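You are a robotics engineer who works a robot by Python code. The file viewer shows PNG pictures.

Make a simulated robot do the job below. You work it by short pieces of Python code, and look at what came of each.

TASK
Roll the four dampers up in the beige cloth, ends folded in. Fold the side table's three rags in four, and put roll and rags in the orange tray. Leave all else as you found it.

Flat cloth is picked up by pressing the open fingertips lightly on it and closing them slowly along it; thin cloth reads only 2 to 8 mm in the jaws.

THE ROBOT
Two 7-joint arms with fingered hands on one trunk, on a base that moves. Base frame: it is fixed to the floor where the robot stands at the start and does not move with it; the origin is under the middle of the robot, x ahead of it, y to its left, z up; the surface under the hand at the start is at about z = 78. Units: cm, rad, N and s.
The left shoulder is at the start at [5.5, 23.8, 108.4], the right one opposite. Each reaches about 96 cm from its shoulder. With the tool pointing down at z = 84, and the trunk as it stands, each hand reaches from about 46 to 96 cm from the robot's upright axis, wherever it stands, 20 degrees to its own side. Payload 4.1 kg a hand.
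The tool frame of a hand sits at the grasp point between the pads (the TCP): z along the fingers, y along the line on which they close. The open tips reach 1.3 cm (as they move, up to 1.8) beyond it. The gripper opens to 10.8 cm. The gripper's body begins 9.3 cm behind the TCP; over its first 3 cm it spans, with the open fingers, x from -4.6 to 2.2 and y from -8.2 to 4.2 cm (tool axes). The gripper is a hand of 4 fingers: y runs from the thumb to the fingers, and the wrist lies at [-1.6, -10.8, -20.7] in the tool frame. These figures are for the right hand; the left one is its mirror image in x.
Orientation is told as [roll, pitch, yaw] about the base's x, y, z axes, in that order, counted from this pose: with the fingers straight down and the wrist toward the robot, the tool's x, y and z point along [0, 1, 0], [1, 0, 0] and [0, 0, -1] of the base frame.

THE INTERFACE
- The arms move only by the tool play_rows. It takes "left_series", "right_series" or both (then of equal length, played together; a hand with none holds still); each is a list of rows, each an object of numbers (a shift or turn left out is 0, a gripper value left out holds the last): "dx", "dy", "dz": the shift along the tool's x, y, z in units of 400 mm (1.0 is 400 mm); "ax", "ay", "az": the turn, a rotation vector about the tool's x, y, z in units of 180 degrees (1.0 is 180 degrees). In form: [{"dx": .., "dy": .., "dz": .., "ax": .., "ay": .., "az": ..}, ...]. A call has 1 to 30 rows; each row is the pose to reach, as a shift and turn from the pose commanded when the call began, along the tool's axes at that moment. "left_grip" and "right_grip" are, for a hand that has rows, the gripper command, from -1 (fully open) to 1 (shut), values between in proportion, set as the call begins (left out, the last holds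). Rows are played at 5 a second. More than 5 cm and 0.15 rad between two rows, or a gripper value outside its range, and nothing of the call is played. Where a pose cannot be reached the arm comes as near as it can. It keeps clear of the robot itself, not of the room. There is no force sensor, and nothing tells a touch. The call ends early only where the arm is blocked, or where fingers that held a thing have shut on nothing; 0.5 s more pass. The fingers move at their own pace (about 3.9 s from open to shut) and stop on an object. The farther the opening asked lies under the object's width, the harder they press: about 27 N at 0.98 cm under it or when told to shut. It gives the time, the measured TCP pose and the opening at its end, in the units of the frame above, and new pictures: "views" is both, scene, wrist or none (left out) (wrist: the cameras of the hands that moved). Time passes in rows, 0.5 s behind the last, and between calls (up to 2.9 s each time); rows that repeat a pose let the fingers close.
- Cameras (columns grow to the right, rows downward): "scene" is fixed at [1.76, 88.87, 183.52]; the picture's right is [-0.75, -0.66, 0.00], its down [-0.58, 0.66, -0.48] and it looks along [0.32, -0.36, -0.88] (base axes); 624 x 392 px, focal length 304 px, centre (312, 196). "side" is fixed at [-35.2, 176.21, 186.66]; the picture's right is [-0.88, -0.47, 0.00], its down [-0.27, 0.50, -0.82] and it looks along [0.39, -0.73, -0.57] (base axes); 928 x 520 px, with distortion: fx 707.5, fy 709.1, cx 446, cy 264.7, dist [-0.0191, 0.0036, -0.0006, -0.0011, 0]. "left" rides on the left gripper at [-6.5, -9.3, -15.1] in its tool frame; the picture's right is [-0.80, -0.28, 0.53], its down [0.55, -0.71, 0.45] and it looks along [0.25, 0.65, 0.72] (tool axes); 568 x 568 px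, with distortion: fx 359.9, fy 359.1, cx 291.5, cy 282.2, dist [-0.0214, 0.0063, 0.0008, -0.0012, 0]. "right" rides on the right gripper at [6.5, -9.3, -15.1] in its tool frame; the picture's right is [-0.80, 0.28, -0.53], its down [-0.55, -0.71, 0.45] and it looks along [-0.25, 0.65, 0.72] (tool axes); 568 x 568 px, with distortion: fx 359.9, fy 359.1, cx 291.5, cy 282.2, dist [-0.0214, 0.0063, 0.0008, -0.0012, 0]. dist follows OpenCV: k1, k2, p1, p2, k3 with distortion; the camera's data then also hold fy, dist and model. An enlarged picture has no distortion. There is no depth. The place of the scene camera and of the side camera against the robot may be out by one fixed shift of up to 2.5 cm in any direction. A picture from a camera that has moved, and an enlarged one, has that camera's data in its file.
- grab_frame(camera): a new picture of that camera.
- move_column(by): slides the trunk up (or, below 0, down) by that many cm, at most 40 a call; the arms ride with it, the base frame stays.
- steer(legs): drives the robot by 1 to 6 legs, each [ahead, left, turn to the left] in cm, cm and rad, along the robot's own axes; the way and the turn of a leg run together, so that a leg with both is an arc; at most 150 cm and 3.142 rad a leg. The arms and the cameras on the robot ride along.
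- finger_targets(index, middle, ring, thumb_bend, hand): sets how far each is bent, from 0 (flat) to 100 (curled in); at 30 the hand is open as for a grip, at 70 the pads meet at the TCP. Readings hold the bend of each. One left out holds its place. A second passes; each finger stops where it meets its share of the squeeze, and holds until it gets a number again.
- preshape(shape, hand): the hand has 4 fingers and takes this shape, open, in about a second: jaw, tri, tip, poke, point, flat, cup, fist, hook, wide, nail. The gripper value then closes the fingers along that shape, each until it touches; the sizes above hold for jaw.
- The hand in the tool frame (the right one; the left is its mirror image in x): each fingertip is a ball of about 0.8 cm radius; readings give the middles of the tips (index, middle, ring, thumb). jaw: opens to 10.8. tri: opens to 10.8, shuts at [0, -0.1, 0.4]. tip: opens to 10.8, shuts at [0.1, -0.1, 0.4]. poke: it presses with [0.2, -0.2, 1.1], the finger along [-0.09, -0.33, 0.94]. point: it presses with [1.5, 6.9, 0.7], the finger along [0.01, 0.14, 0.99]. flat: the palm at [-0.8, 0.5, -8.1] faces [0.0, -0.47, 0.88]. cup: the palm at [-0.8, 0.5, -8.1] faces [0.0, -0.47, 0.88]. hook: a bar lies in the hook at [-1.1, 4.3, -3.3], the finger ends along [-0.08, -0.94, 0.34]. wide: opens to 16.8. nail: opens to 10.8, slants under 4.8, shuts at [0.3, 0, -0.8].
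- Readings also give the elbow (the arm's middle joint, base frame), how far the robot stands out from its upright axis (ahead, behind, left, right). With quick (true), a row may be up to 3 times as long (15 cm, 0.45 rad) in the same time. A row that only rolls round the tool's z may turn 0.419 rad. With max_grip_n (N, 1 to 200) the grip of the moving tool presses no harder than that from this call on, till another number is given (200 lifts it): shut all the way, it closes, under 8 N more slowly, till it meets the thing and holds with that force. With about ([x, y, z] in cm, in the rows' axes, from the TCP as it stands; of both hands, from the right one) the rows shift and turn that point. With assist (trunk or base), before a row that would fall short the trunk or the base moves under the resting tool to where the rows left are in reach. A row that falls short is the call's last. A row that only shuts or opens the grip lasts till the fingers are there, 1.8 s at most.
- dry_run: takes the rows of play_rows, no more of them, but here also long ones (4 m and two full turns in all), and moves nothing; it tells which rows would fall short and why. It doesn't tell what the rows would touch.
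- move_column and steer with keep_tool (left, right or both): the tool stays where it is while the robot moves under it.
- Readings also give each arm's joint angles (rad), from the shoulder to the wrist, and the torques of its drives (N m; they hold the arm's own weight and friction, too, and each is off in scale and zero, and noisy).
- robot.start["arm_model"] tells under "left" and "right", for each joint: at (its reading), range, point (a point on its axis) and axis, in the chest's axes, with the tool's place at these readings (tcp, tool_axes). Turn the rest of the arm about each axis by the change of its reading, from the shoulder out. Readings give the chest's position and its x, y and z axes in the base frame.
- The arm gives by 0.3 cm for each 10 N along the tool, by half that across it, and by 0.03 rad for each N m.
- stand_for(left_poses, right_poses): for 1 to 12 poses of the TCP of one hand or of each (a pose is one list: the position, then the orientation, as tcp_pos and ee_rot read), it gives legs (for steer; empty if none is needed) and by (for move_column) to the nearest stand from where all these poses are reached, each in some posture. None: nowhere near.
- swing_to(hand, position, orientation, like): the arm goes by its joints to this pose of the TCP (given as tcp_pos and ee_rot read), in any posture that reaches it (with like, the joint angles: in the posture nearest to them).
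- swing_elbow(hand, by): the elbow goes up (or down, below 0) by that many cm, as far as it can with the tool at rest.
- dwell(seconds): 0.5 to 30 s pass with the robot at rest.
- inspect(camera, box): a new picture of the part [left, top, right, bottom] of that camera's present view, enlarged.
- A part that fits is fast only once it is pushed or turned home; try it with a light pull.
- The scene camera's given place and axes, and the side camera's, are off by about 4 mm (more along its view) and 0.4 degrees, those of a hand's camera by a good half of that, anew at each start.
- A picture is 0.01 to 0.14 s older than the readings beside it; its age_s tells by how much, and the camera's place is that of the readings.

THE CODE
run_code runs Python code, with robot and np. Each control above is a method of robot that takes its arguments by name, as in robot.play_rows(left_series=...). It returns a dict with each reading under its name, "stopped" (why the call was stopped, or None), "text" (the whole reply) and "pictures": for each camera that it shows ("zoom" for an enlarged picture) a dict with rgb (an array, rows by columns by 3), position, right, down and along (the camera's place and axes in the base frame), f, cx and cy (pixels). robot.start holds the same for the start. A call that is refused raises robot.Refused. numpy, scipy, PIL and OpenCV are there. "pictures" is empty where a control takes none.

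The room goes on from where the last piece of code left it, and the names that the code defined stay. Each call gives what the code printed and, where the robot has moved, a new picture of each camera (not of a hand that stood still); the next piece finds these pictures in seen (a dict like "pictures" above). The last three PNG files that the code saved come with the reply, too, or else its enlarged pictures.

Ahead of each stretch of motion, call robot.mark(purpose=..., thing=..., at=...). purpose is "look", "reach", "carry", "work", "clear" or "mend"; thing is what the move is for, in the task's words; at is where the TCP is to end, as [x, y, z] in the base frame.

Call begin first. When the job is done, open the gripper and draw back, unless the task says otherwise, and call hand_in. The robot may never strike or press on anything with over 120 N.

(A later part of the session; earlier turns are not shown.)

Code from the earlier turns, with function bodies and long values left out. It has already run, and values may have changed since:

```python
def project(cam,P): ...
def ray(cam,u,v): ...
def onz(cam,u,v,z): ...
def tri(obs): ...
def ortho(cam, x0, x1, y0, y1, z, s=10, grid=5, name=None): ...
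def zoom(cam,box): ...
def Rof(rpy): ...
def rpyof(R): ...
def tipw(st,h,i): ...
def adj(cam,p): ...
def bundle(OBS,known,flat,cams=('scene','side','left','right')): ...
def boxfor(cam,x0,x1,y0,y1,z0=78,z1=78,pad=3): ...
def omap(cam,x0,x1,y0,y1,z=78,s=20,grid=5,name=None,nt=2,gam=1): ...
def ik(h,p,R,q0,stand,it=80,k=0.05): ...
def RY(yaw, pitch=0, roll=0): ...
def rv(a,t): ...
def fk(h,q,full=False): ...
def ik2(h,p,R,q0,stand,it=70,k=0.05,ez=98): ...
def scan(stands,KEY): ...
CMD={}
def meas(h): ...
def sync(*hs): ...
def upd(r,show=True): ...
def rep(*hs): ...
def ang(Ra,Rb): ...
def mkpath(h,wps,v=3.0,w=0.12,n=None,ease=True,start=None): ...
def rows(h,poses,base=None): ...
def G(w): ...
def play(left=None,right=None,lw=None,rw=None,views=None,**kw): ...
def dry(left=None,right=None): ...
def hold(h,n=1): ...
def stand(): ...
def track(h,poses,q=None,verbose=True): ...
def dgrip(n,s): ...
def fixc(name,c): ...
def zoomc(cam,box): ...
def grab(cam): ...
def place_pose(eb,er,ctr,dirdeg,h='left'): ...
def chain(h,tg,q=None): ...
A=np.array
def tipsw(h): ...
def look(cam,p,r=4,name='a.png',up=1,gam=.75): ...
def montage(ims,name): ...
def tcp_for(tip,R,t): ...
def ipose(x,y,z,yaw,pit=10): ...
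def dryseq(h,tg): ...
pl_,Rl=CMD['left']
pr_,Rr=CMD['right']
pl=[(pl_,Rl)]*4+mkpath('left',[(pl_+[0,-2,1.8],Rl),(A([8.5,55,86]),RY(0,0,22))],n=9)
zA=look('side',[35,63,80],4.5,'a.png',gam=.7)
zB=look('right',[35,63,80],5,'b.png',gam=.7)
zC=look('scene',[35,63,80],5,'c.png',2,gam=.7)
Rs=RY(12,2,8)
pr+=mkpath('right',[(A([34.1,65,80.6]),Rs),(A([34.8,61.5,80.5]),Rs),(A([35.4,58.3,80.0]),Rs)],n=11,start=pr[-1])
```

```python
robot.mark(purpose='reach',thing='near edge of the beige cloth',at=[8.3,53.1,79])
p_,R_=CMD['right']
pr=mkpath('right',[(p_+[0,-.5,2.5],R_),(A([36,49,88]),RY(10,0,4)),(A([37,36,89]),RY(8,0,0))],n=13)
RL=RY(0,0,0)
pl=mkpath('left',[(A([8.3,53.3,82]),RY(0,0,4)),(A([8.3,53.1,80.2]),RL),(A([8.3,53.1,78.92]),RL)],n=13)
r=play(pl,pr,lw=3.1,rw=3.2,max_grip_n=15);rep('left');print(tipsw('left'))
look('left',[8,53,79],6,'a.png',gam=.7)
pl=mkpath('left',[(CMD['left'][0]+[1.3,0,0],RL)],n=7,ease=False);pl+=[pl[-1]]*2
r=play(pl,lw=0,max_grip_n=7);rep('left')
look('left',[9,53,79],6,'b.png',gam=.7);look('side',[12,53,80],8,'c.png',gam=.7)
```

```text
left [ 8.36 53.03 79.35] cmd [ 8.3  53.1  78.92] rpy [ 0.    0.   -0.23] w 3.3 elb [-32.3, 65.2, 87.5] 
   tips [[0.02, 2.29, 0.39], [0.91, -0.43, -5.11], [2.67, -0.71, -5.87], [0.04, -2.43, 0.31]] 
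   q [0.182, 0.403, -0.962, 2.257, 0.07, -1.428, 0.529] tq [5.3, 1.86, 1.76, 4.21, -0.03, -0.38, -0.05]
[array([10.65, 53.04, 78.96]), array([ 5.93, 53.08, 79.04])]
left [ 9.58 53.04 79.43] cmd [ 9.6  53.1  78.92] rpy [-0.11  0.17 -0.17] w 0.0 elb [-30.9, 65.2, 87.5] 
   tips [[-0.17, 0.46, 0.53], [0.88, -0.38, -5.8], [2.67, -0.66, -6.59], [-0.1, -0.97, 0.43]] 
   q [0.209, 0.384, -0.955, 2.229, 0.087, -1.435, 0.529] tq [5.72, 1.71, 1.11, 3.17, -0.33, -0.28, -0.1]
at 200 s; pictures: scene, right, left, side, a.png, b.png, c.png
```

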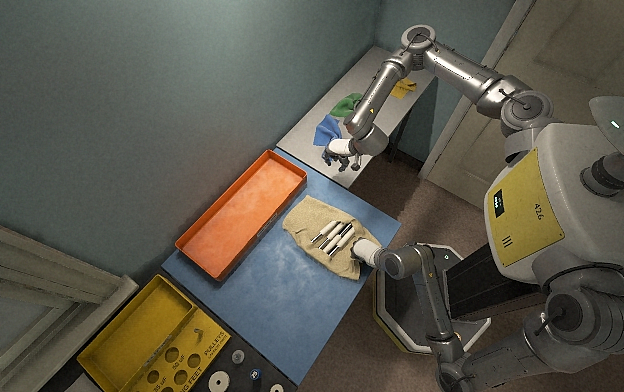

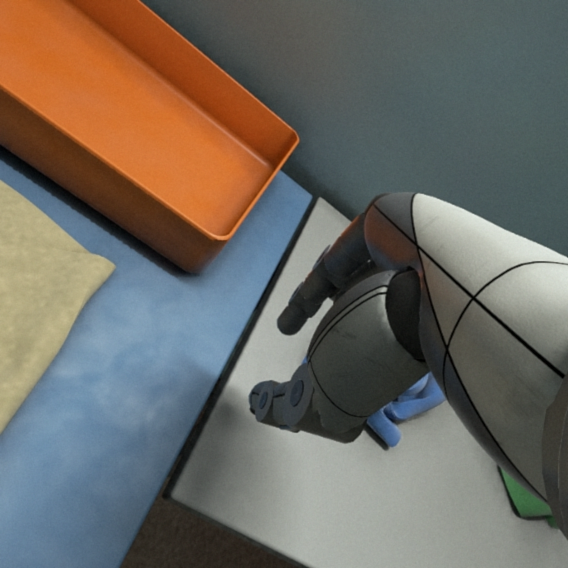

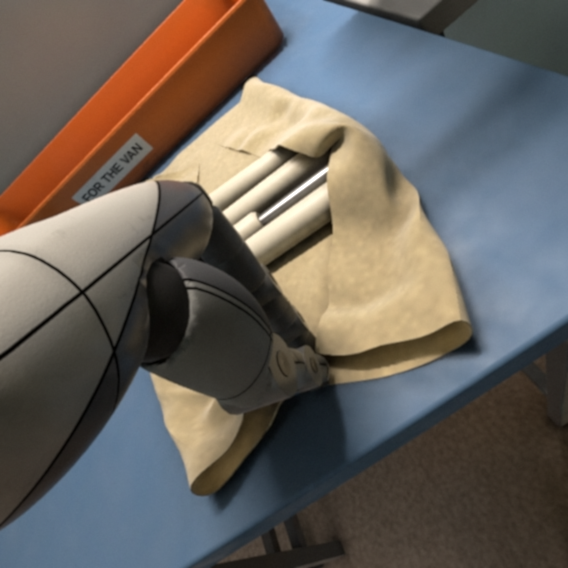

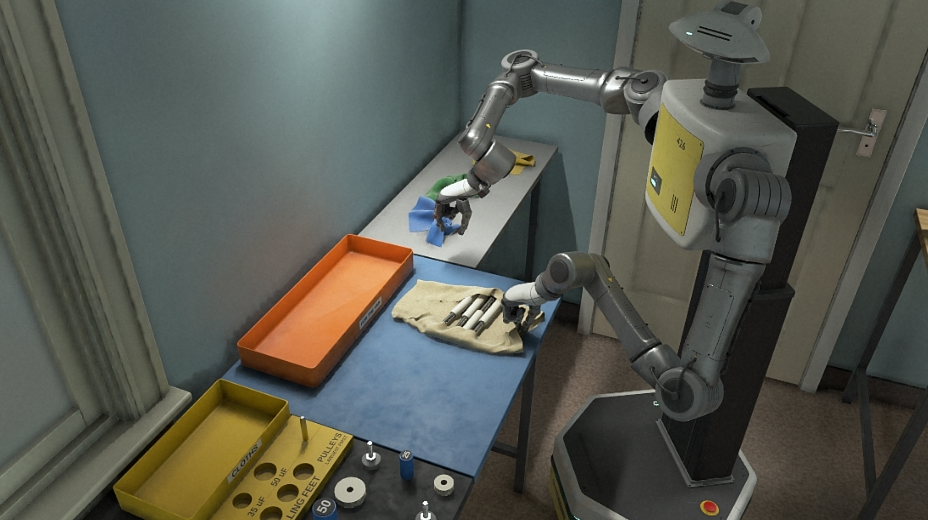

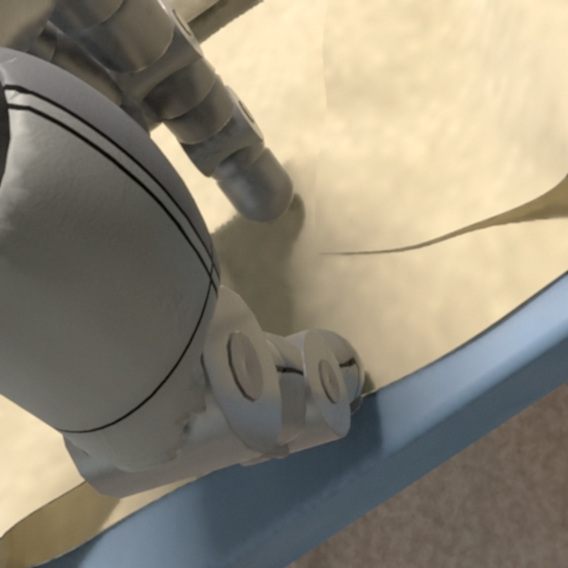

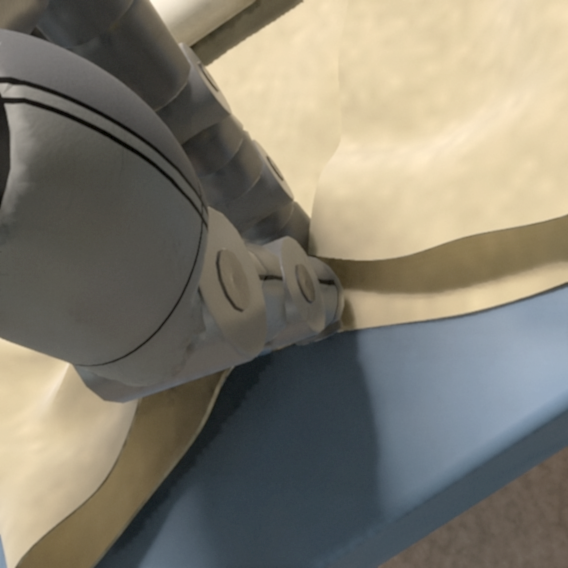

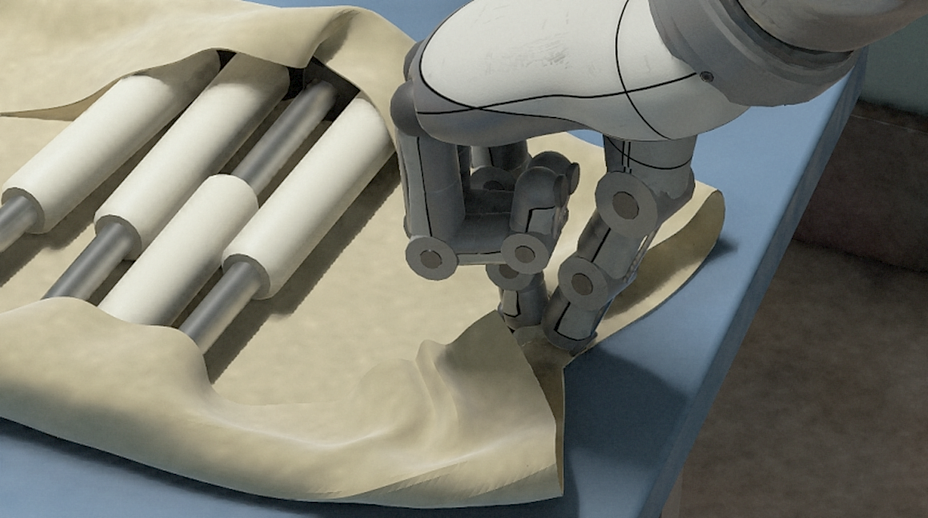

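```python
robot.mark(purpose='work',thing='beige cloth, rolling it round the dampers',at=[19,52.6,89])
r=play(hold('left',1),lw=0,max_grip_n=20)
wl=[((10.3,53.1,81.8),0),((12.5,53,84.8),3),((15.8,52.8,86.8),6),((18.6,52.6,87.8),10)]
pl=mkpath('left',[(A(p),RY(0,a)) for p,a in wl],n=13)
r=play(pl);rep('left')
look('side',[20,54,82],12,'a.png',gam=.7);look('right',[22,52,81],14,'b.png',gam=.7);look('scene',[22,54,80],15,'c.png',2,gam=.7)
```

```text
left [18.6  52.53 87.81] cmd [18.6 52.6 87.8] rpy [ 0.23 10.03 -0.11] w 0.0 elb [-14.9, 67.2, 92.8] 
   tips [[-0.17, 0.46, 0.53], [0.94, -0.29, -6.28], [2.68, -0.39, -7.14], [-0.1, -0.97, 0.43]] 
   q [0.602, 0.23, -0.873, 2.077, 0.408, -1.77, 0.63] tq [16.53, -0.93, 4.15, 7.56, -1.62, 0.72, -0.04]
Traceback (most recent call last):
  File "code67", line 7, in <module>
    look('side',[20,54,82],12,'a.png',gam=.7);look('right',[22,52,81],14,'b.png',gam=.7);look('scene',[22,54,80],15,'c.png',2,gam=.7)
                                              ~~~~^^^^^^^^^^^^^^^^^^^^^^^^^^^^^^^^^^^^^^
  File "code34", line 6, in look
    z=zoomc(cam,[max(0,uv[0]-kx),max(0,uv[1]-ky),min(W,uv[0]+kx),min(H,uv[1]+ky)])
  File "code18", line 8, in zoomc
    def zoomc(cam,box): return fixc(cam,zoom(cam,box))
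                                        ~~~~^^^^^^^^^
  File "code3", line 3, in zoom
    return robot.inspect(camera=cam,box=[int(b) for b in box])['pictures']['zoom']
           ~~~~~~~~~~~~~^^^^^^^^^^^^^^^^^^^^^^^^^^^^^^^^^^^^^^
Refused: -3 is not a number from 0 to 568
at 204 s; pictures: scene, left, side, a.png
```

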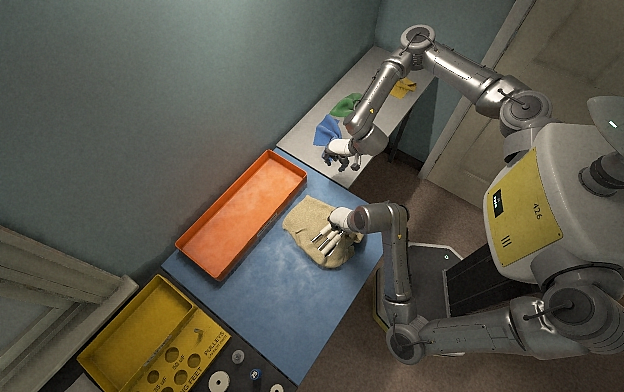

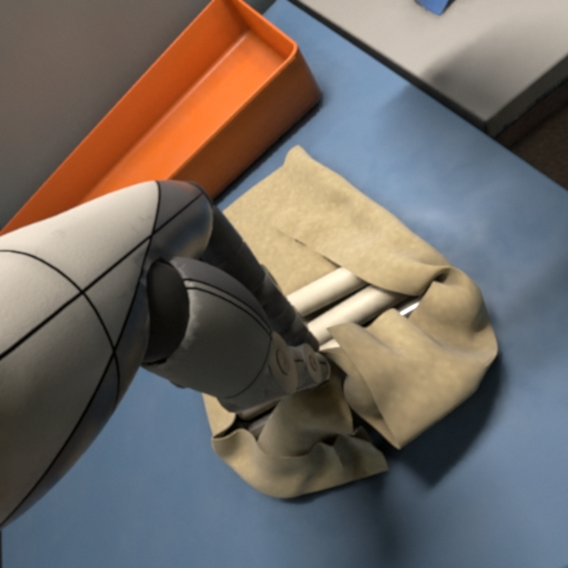

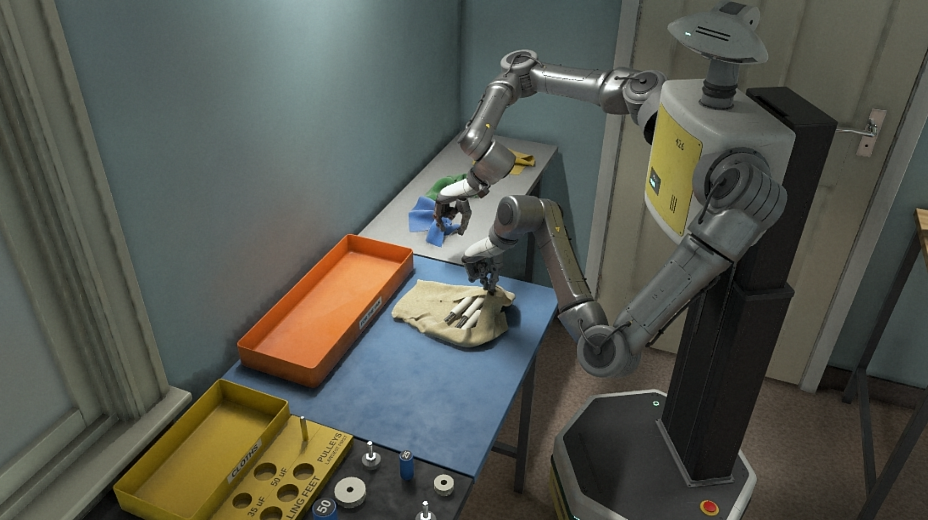

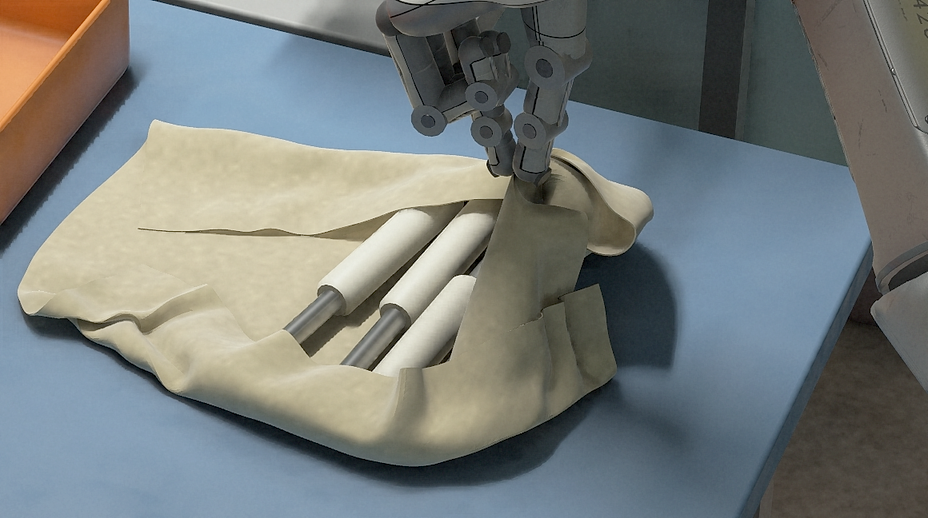

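```python
look('left',[17,52,80],13,'a.png',gam=.7);look('scene',[22,54,80],15,'b.png',2,gam=.7)
```

```text
at 204 s; pictures: a.png, b.png
```

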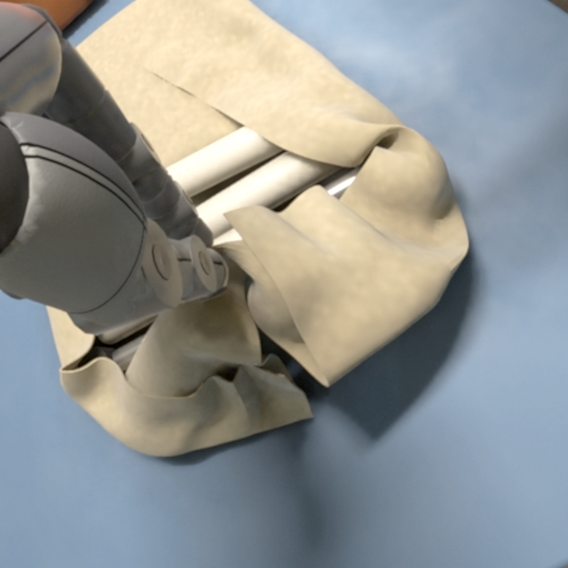

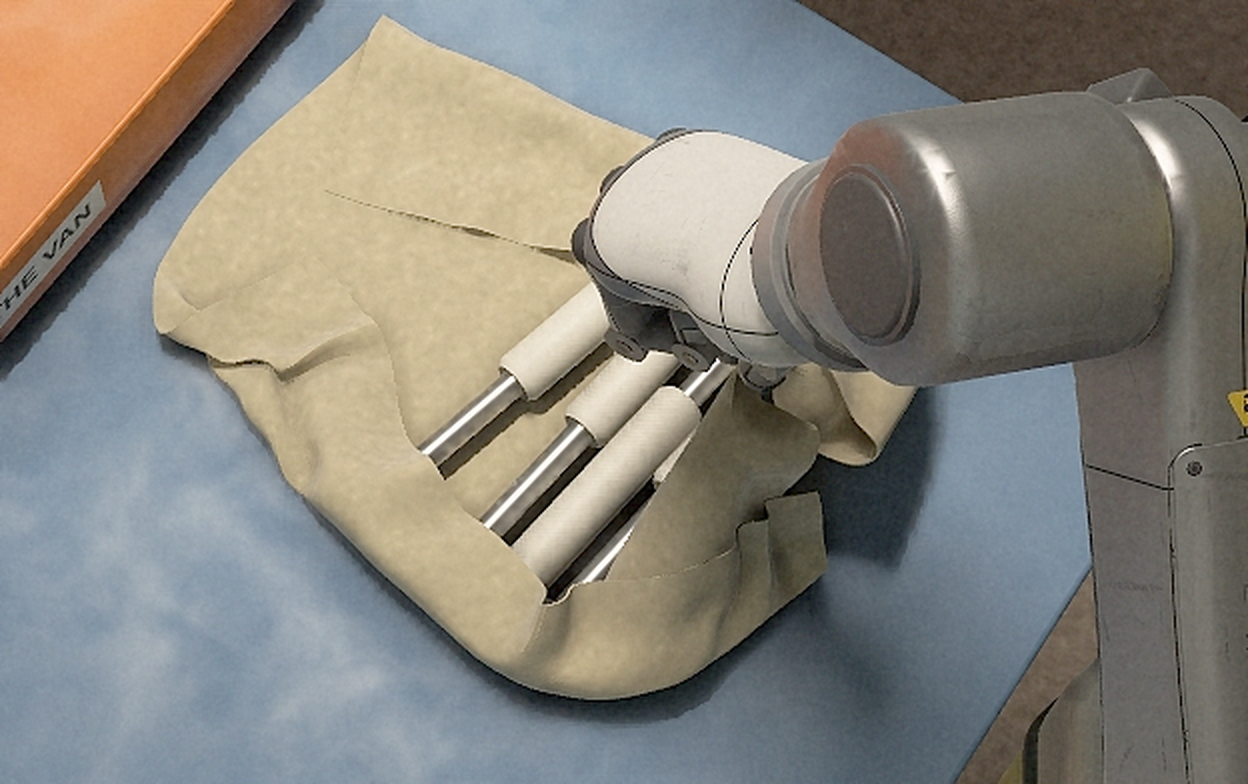

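```python
wl=[((21.8,52.7,87.0),22),((24.4,52.8,85.0),34),((25.8,52.8,82.8),42)]
pl=mkpath('left',[(A(p),RY(0,a)) for p,a in wl],n=11)
d=dry(pl)
if 'short' not in d['text']:
    r=play(pl);rep('left')
    look('side',[22,54,81],11,'a.png',gam=.7);look('left',[20,52,80],13,'b.png',gam=.7);look('scene',[22,54,80],15,'c.png',2,gam=.7)
```

```text
every row is in reach
left fingertips at the last pose, as now bent (base frame): [[25.8, 52.6, 82.1], [29.8, 53.7, 87.6], [30.3, 55.5, 88.3], [24.9, 52.7, 83.1]]
left [25.82 52.71 82.79] cmd [25.8 52.8 82.8] rpy [ 0.11 42.23 -0.11] w 0.0 elb [-0.9, 66.3, 105.6] 
   tips [[-0.17, 0.46, 0.53], [0.94, -0.29, -6.28], [2.68, -0.39, -7.14], [-0.1, -0.97, 0.43]] 
   q [1.082, 0.115, -1.084, 1.29, 1.054, -1.707, 0.635] tq [22.38, 1.71, 6.18, 4.88, -1.25, 0.14, -0.01]
at 207 s; pictures: scene, left, side, a.png, b.png, c.png
```

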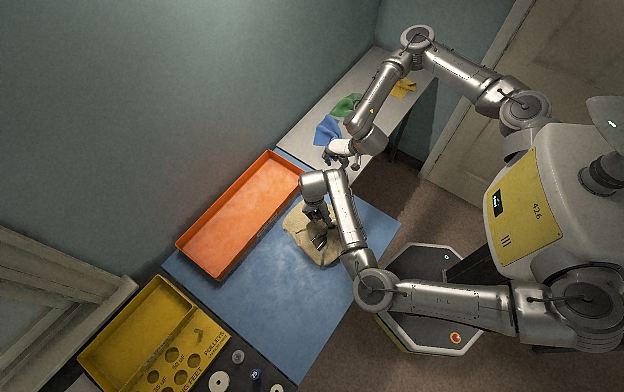

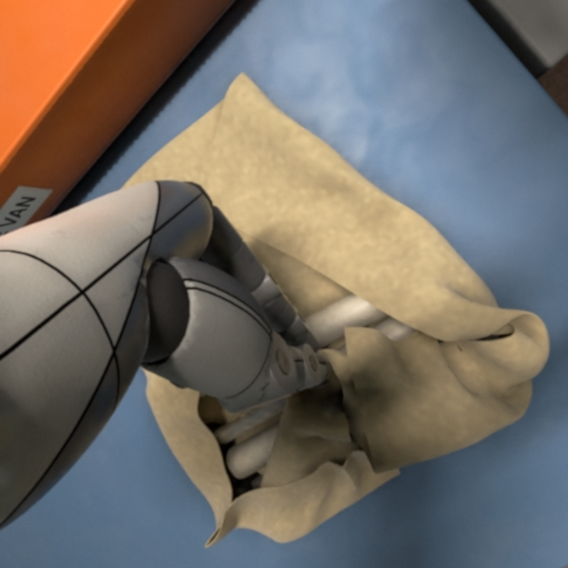

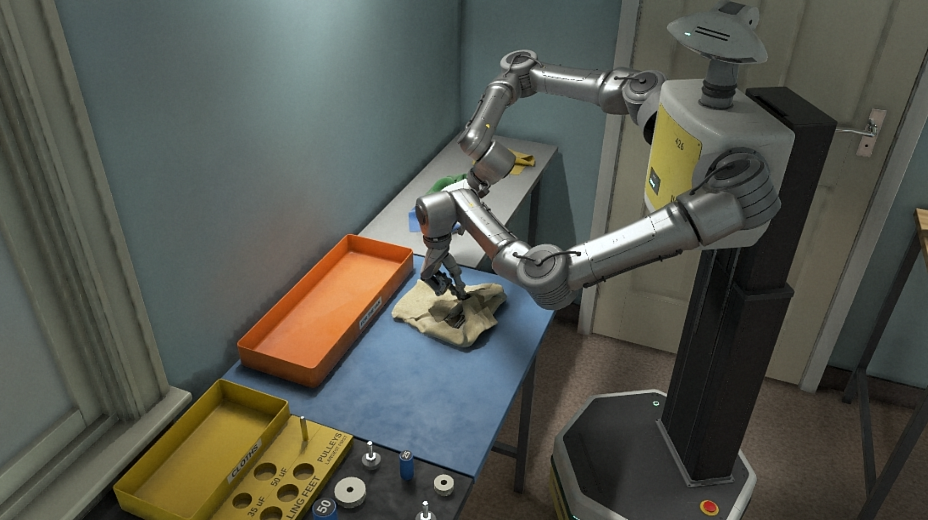

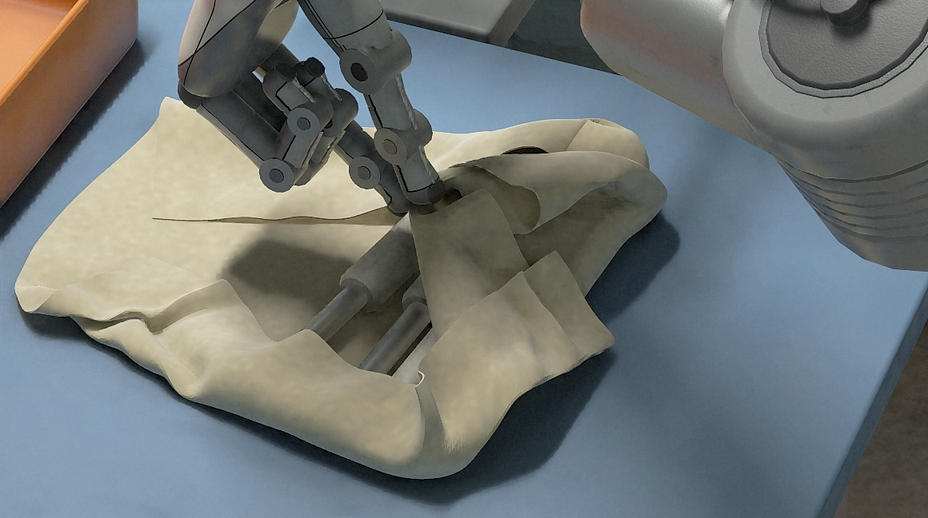

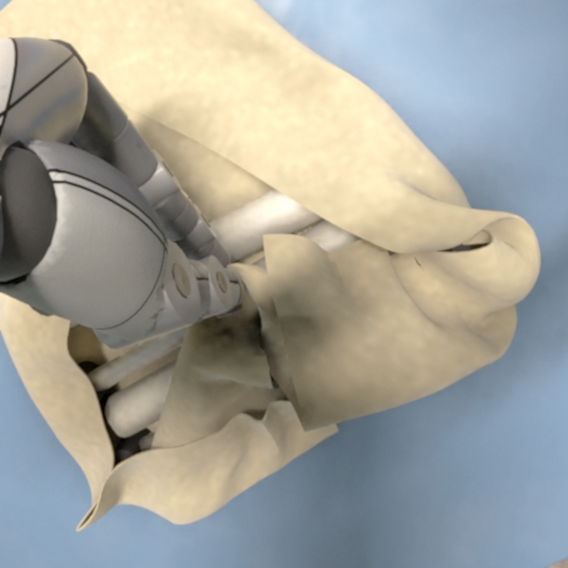

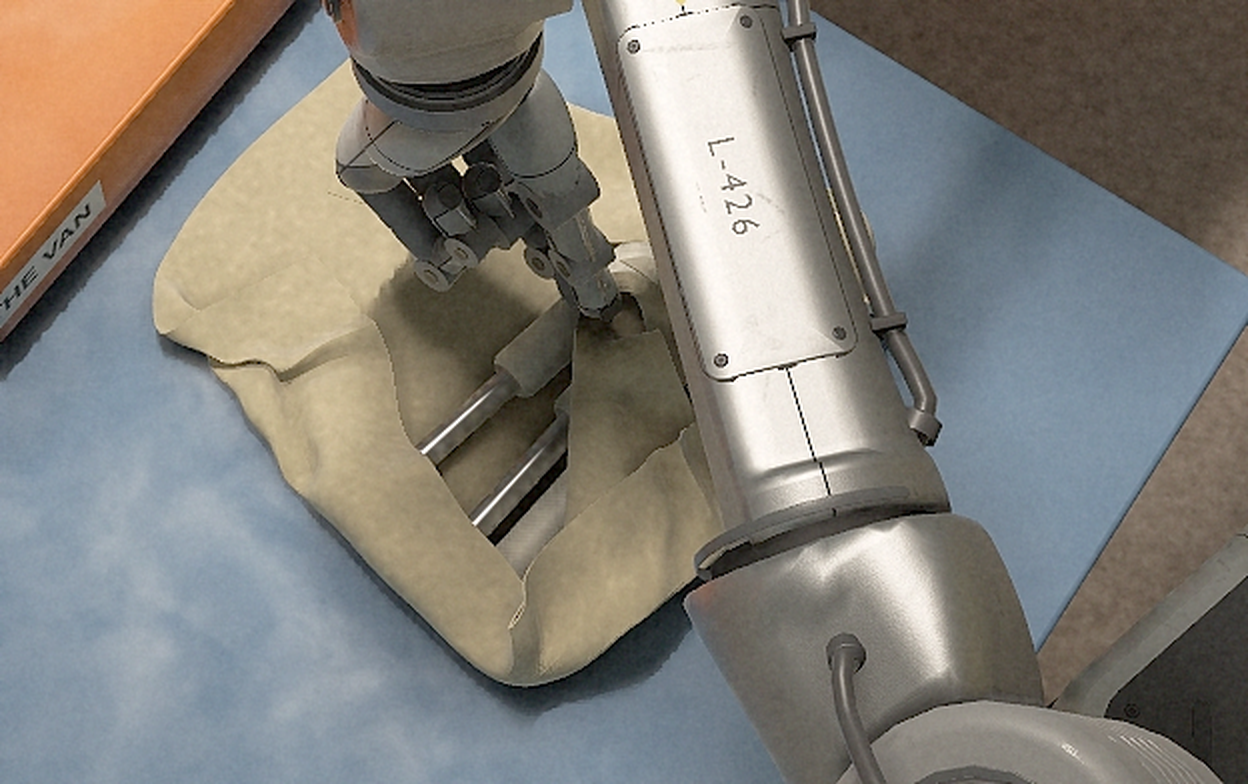

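```python
robot.mark(purpose='mend',thing='near edge of the beige cloth',at=[9.3,53.1,79.8])
wl=[((23.8,52.8,85.0),32),((20.5,52.8,86.8),18),((15.8,52.9,86.6),6),((12.2,53,84.5),2),((9.9,53.1,81.6),0),((9.2,53.1,79.7),0)]
pl=mkpath('left',[(A(p),RY(0,a)) for p,a in wl],n=16)
r=play(pl);rep('left')
look('side',[18,54,80],11,'a.png',gam=.7);look('left',[12,53,79],11,'b.png',gam=.7)
for yl,yr in((25,30),(30,40),(30,55)):
    print(yl,yr,dryseq('right',[((20,42,90),yr,0,0),((8.3,47.5,79),yr,0,0),((4,47.5,80),yr,0,0),((15,47.5,92),yr,10,0),((24,47.5,83),yr,35,-20),((34,49,79),yr,0,0),((12,49,82),yr,-30,20)]))
```

```text
left [ 9.24 53.06 79.69] cmd [ 9.2 53.1 79.7] rpy [-0.11  0.11  0.11] w 0.0 elb [-27.3, 76.2, 94.9] 
   tips [[-0.17, 0.46, 0.53], [0.94, -0.29, -6.28], [2.68, -0.39, -7.14], [-0.1, -0.97, 0.43]] 
   q [0.496, 0.625, -1.274, 2.267, 0.124, -1.333, 0.958] tq [11.6, 3.88, 4.83, 8.74, -1.85, 0.67, -0.07]
25 30 right hand would fall short: row 2, 3, 4 (row 2: the arm would meet the other arm; short by 2.8 cm and 0.0 rad; another posture of the arm reaches the last pose; with assist the robot looks for a place from which the rows are in reach)
30 40 right hand would fall short: row 7 (row 7: joint 5 at its end (1 is at the shoulder); short by 14.5 cm and 0.436 rad; another posture of the arm reaches the last pose; with assist the robot looks for a place from which the rows are in reach)
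30 55 every row is in reach
at 211 s; pictures: scene, left, side, a.png, b.png
```

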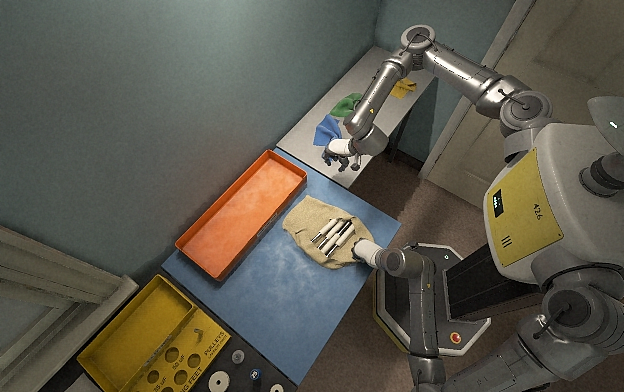

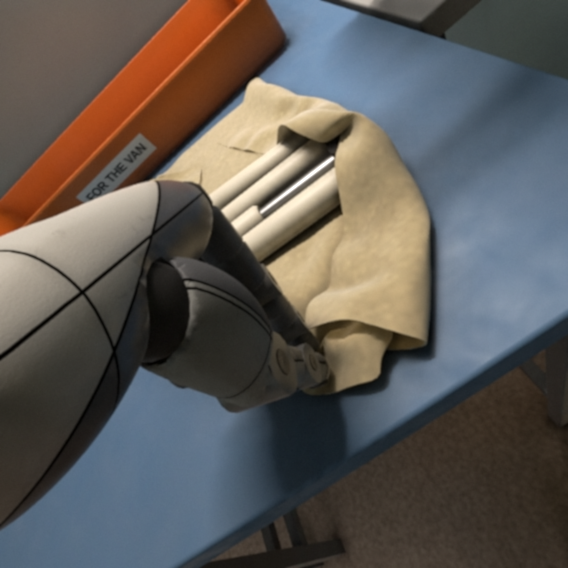

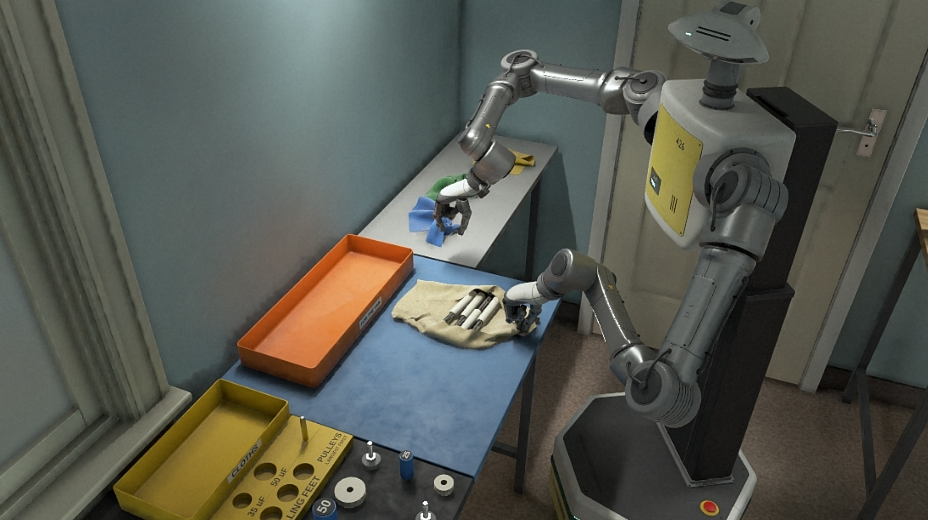

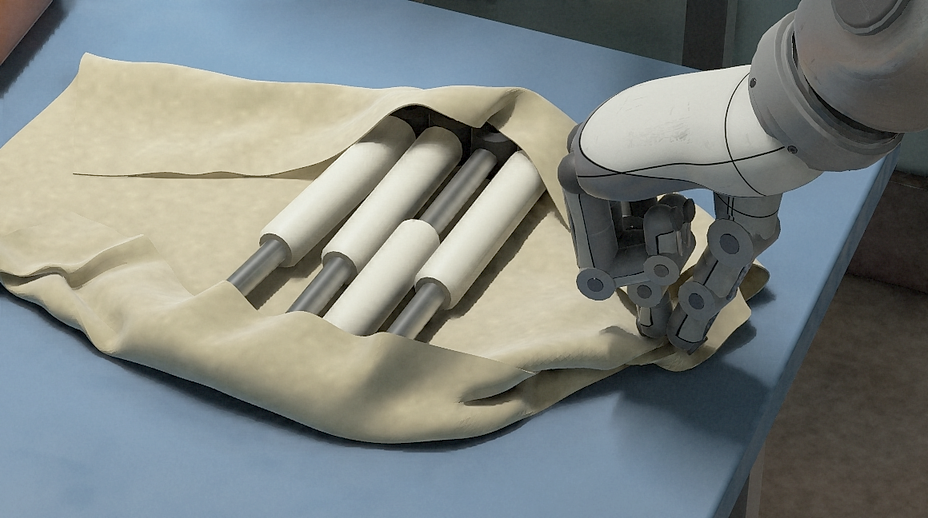

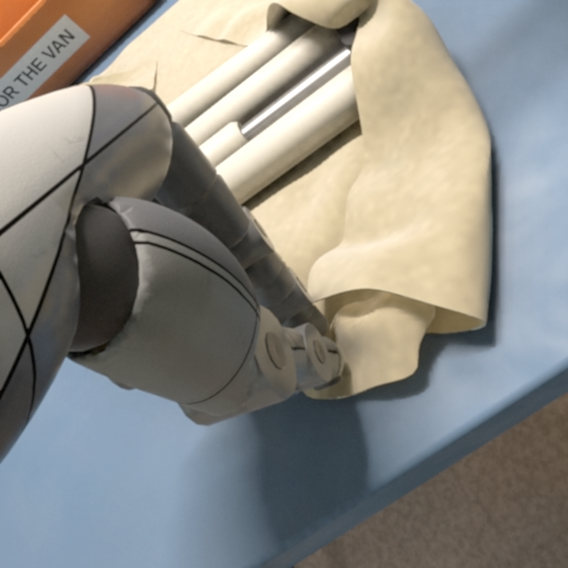

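```python
p_,R_=CMD['left']
pl=[(p_+[-.3*i,0,0],R_) for i in(1,2,3,3,3)]
pl+=mkpath('left',[(p_+[-1,0.3,3],R_),(A([6,61,87]),RY(-20))],n=8,start=pl[-1])
r=play(pl,lw=3.2,max_grip_n=15);rep('left')
look('side',[16,54,79],9,'a.png',gam=.7);look('left',[13,53,79],11,'b.png',gam=.7);omap('scene',0,45,35,75,77.9,22,5,'c.png',gam=.8)
```

```text
left [ 6.05 61.01 87.01] cmd [ 6. 61. 87.] rpy [ -0.23   0.29 -19.88] w 3.3 elb [-32.0, 85.3, 107.0] 
   tips [[0.02, 2.45, 0.36], [0.89, -0.35, -5.08], [2.68, -0.75, -5.99], [0.26, -2.57, 0.32]] 
   q [0.648, 1.005, -1.155, 2.431, 0.609, -1.035, 0.604] tq [14.14, 6.91, 6.56, 5.6, -1.54, 0.74, 0.07]
at 214 s; pictures: scene, left, side, a.png, b.png, c.png
```

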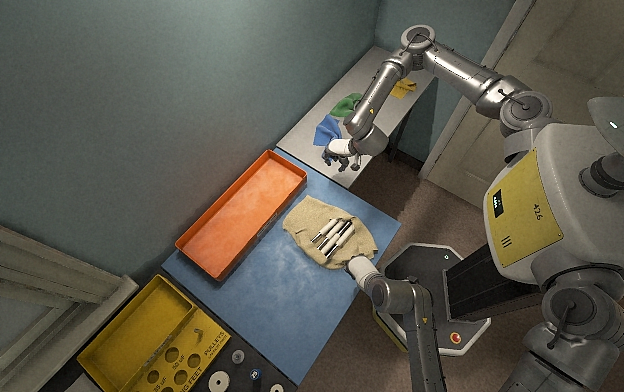

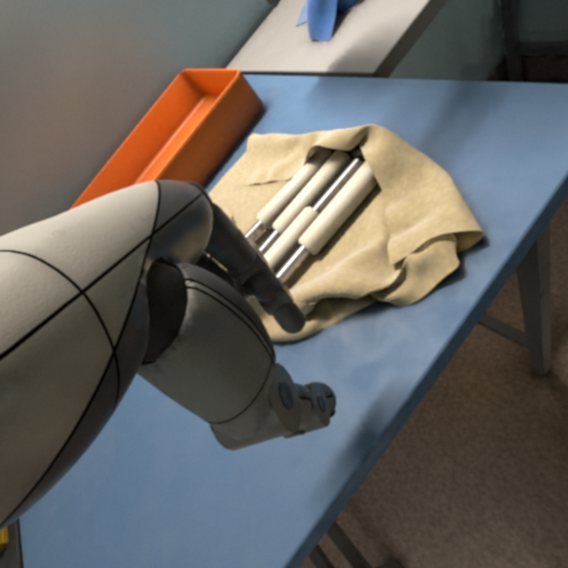

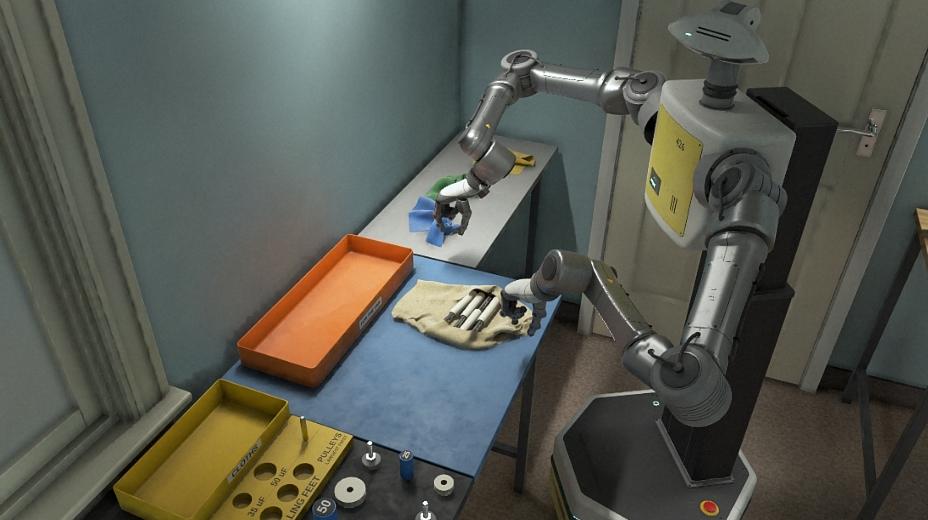

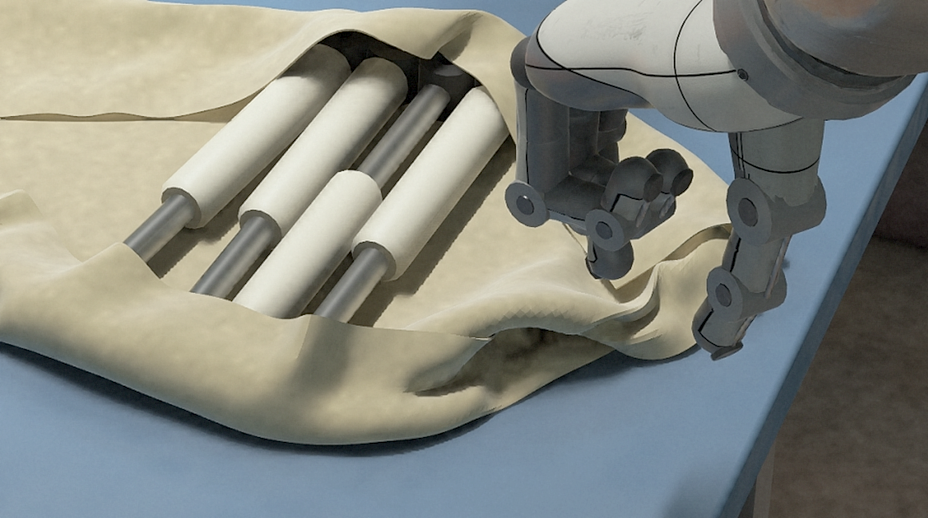

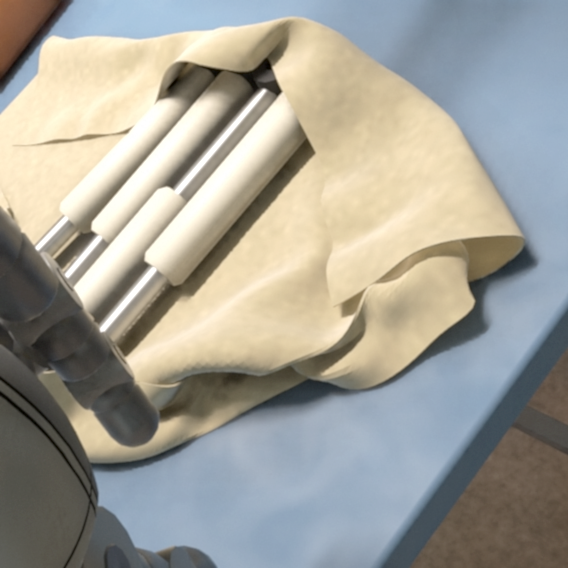

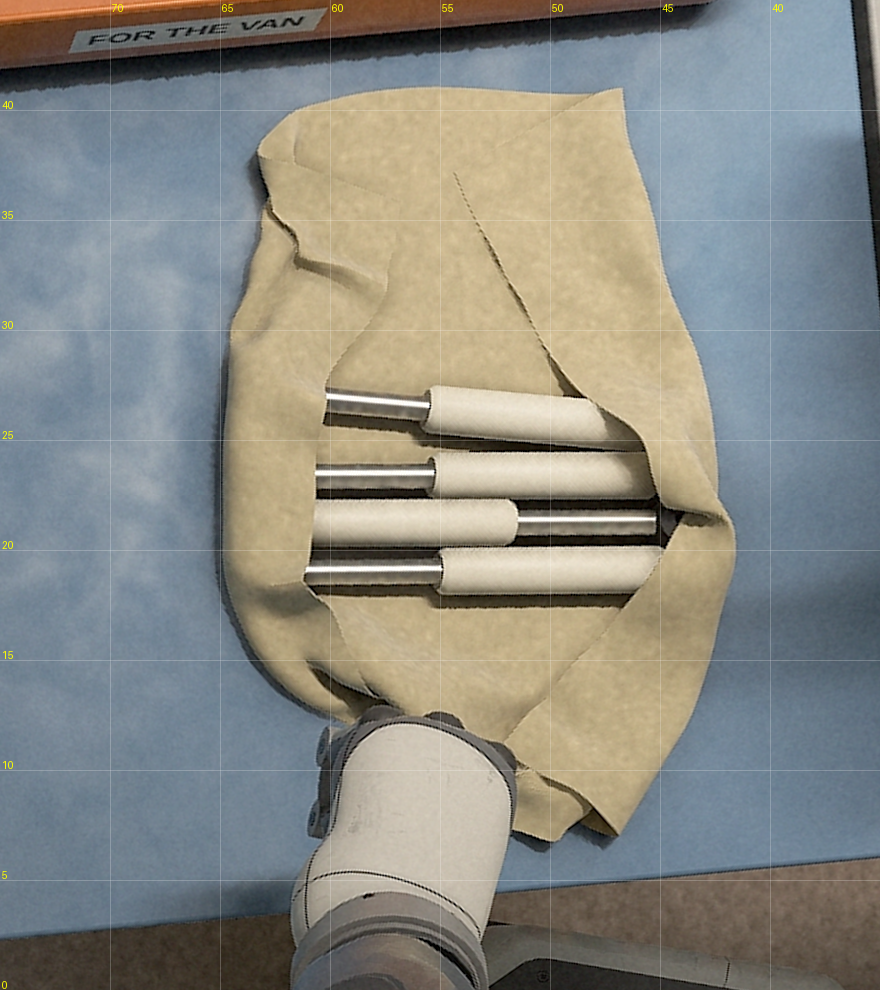

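```python
c=look('left',[12,54,78.5],9,None,gam=.9)
im=ortho(c,3,22,42,67,78.3,40,2,'a.png')
c2=look('side',[12,56,78.5],6,None)
ortho(c2,3,22,42,67,78.3,40,2,'b.png')
```

```text
at 214 s; pictures: a.png, b.png
```

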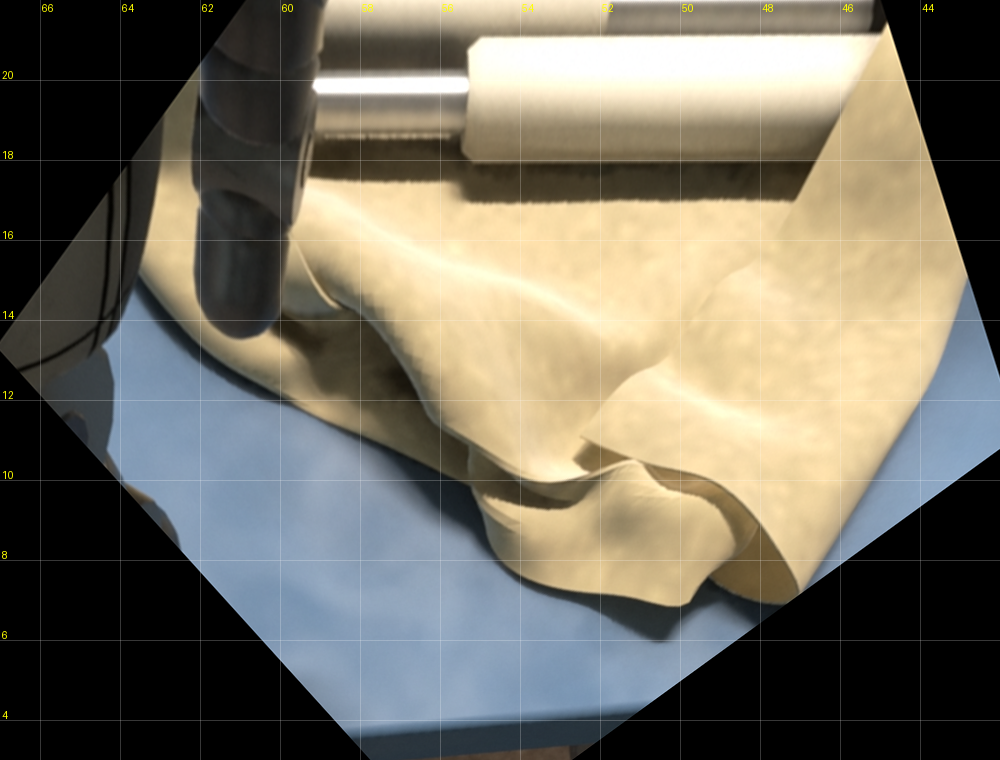

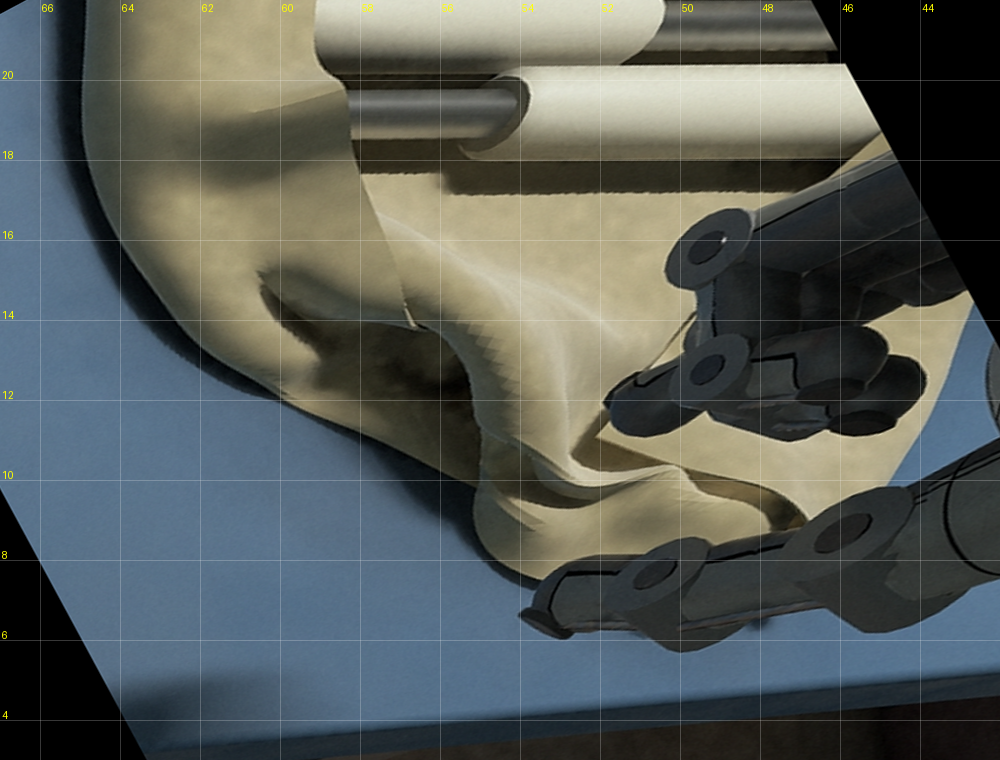

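```python
def ipose(x,y,z,yaw,pit=10):
    R=RY(yaw,pit);return tcp_for((x,y,z),R,(0,2.42,.40)),R
robot.mark(purpose='mend',thing='near edge of the beige cloth',at=list(ipose(9.6,62.4,78.8,-35)[0]))
pl=mkpath('left',[ipose(11.6,58.8,83,-45),ipose(11.8,58.4,80.6,-45),ipose(11.9,58.3,78.85,-45)],n=16)
pr=mkpath('right',[ipose(20,41,89,30,5),ipose(9.0,47.3,83,45),ipose(8.7,47.6,80.6,45),ipose(8.7,47.6,78.85,45)],n=20)
d=dry(pl,pr)
r=play(pl,pr);rep();print(tipsw('left'),tipsw('right'))
pl=mkpath('left',[ipose(10.4,60.3,78.85,-35),ipose(9.6,62.6,78.85,-22)],n=9)
pr=mkpath('right',[ipose(7.4,45.8,78.85,40)],n=9)
r=play(pl,pr);rep()
c=look('left',[12,54,78.5],11,None,gam=.9);c2=look('right',[12,54,78.5],11,None,gam=.9);montage([c['im'],c2['im']],'a.png')
look('side',[14,54,79],9,'b.png',gam=.7)
```

```text
every row is in reach
left fingertips at the last pose, as now bent (base frame): [[11.9, 58.3, 78.8], [11.3, 60.2, 84.7], [12.4, 61.6, 85.7], [8.6, 61.8, 79.8]]
right fingertips at the last pose, as now bent (base frame): [[8.8, 47.4, 78.7], [8.1, 45.5, 84.6], [9.2, 44.0, 85.5], [5.6, 43.9, 79.6]]
left [10.25 59.91 79.78] cmd [10.26 59.94 79.66] rpy [ -0.11   9.91 -44.98] w 3.2 elb [-21.9, 84.7, 108.2] 
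   tips [[0.0, 2.31, 0.37], [0.89, -0.35, -5.08], [2.68, -0.75, -5.99], [0.26, -2.57, 0.32]] 
   q [0.888, 0.836, -1.361, 2.129, 0.969, -0.956, 0.098] tq [16.01, 5.02, 5.75, 4.03, -0.81, 0.28, -0.04]
right [ 7.15 45.93 79.72] cmd [ 7.06 45.96 79.66] rpy [-0.11  9.68 44.92] w 3.2 elb [30.3, 21.2, 107.9] 
   tips [[-0.02, 2.18, 0.35], [-0.87, -0.4, -5.04], [-2.72, -0.78, -5.97], [-0.15, -2.4, 0.25]] 
   q [1.042, 0.565, -1.471, 2.197, -2.58, 1.587, -1.463] tq [15.28, 4.69, 7.08, 4.97, 0.74, -0.25, -0.29]
[array([11.81, 58.35, 79.02]), array([ 8.6 , 61.92, 79.91])] [array([ 8.64, 47.39, 79.01]), array([ 5.55, 44.12, 79.88])]
left [ 7.44 63.5  79.77] cmd [ 7.45 63.47 79.66] rpy [ -0.29   9.8  -22.  ] w 3.2 elb [-28.1, 84.7, 106.1] 
   tips [[0.0, 2.31, 0.37], [0.89, -0.35, -5.08], [2.68, -0.75, -5.99], [0.26, -2.57, 0.32]] 
   q [0.721, 0.92, -1.264, 2.21, 0.719, -1.035, 0.483] tq [14.01, 7.8, 4.93, 4.39, -1.05, -0.09, -0.03]
right [ 5.71 44.38 79.74] cmd [ 5.63 44.31 79.66] rpy [ 0.4   9.4  40.22] w 3.33 elb [29.6, 21.1, 106.4] 
   tips [[-0.01, 2.25, 0.35], [-0.87, -0.4, -5.04], [-2.72, -0.78, -5.97], [-0.15, -2.4, 0.25]] 
   q [1.005, 0.545, -1.475, 2.25, -2.615, 1.684, -1.36] tq [13.92, 4.09, 5.81, 5.04, 1.24, -0.06, -0.31]
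at 221 s; pictures: scene, right, left, side, a.png, b.png
```

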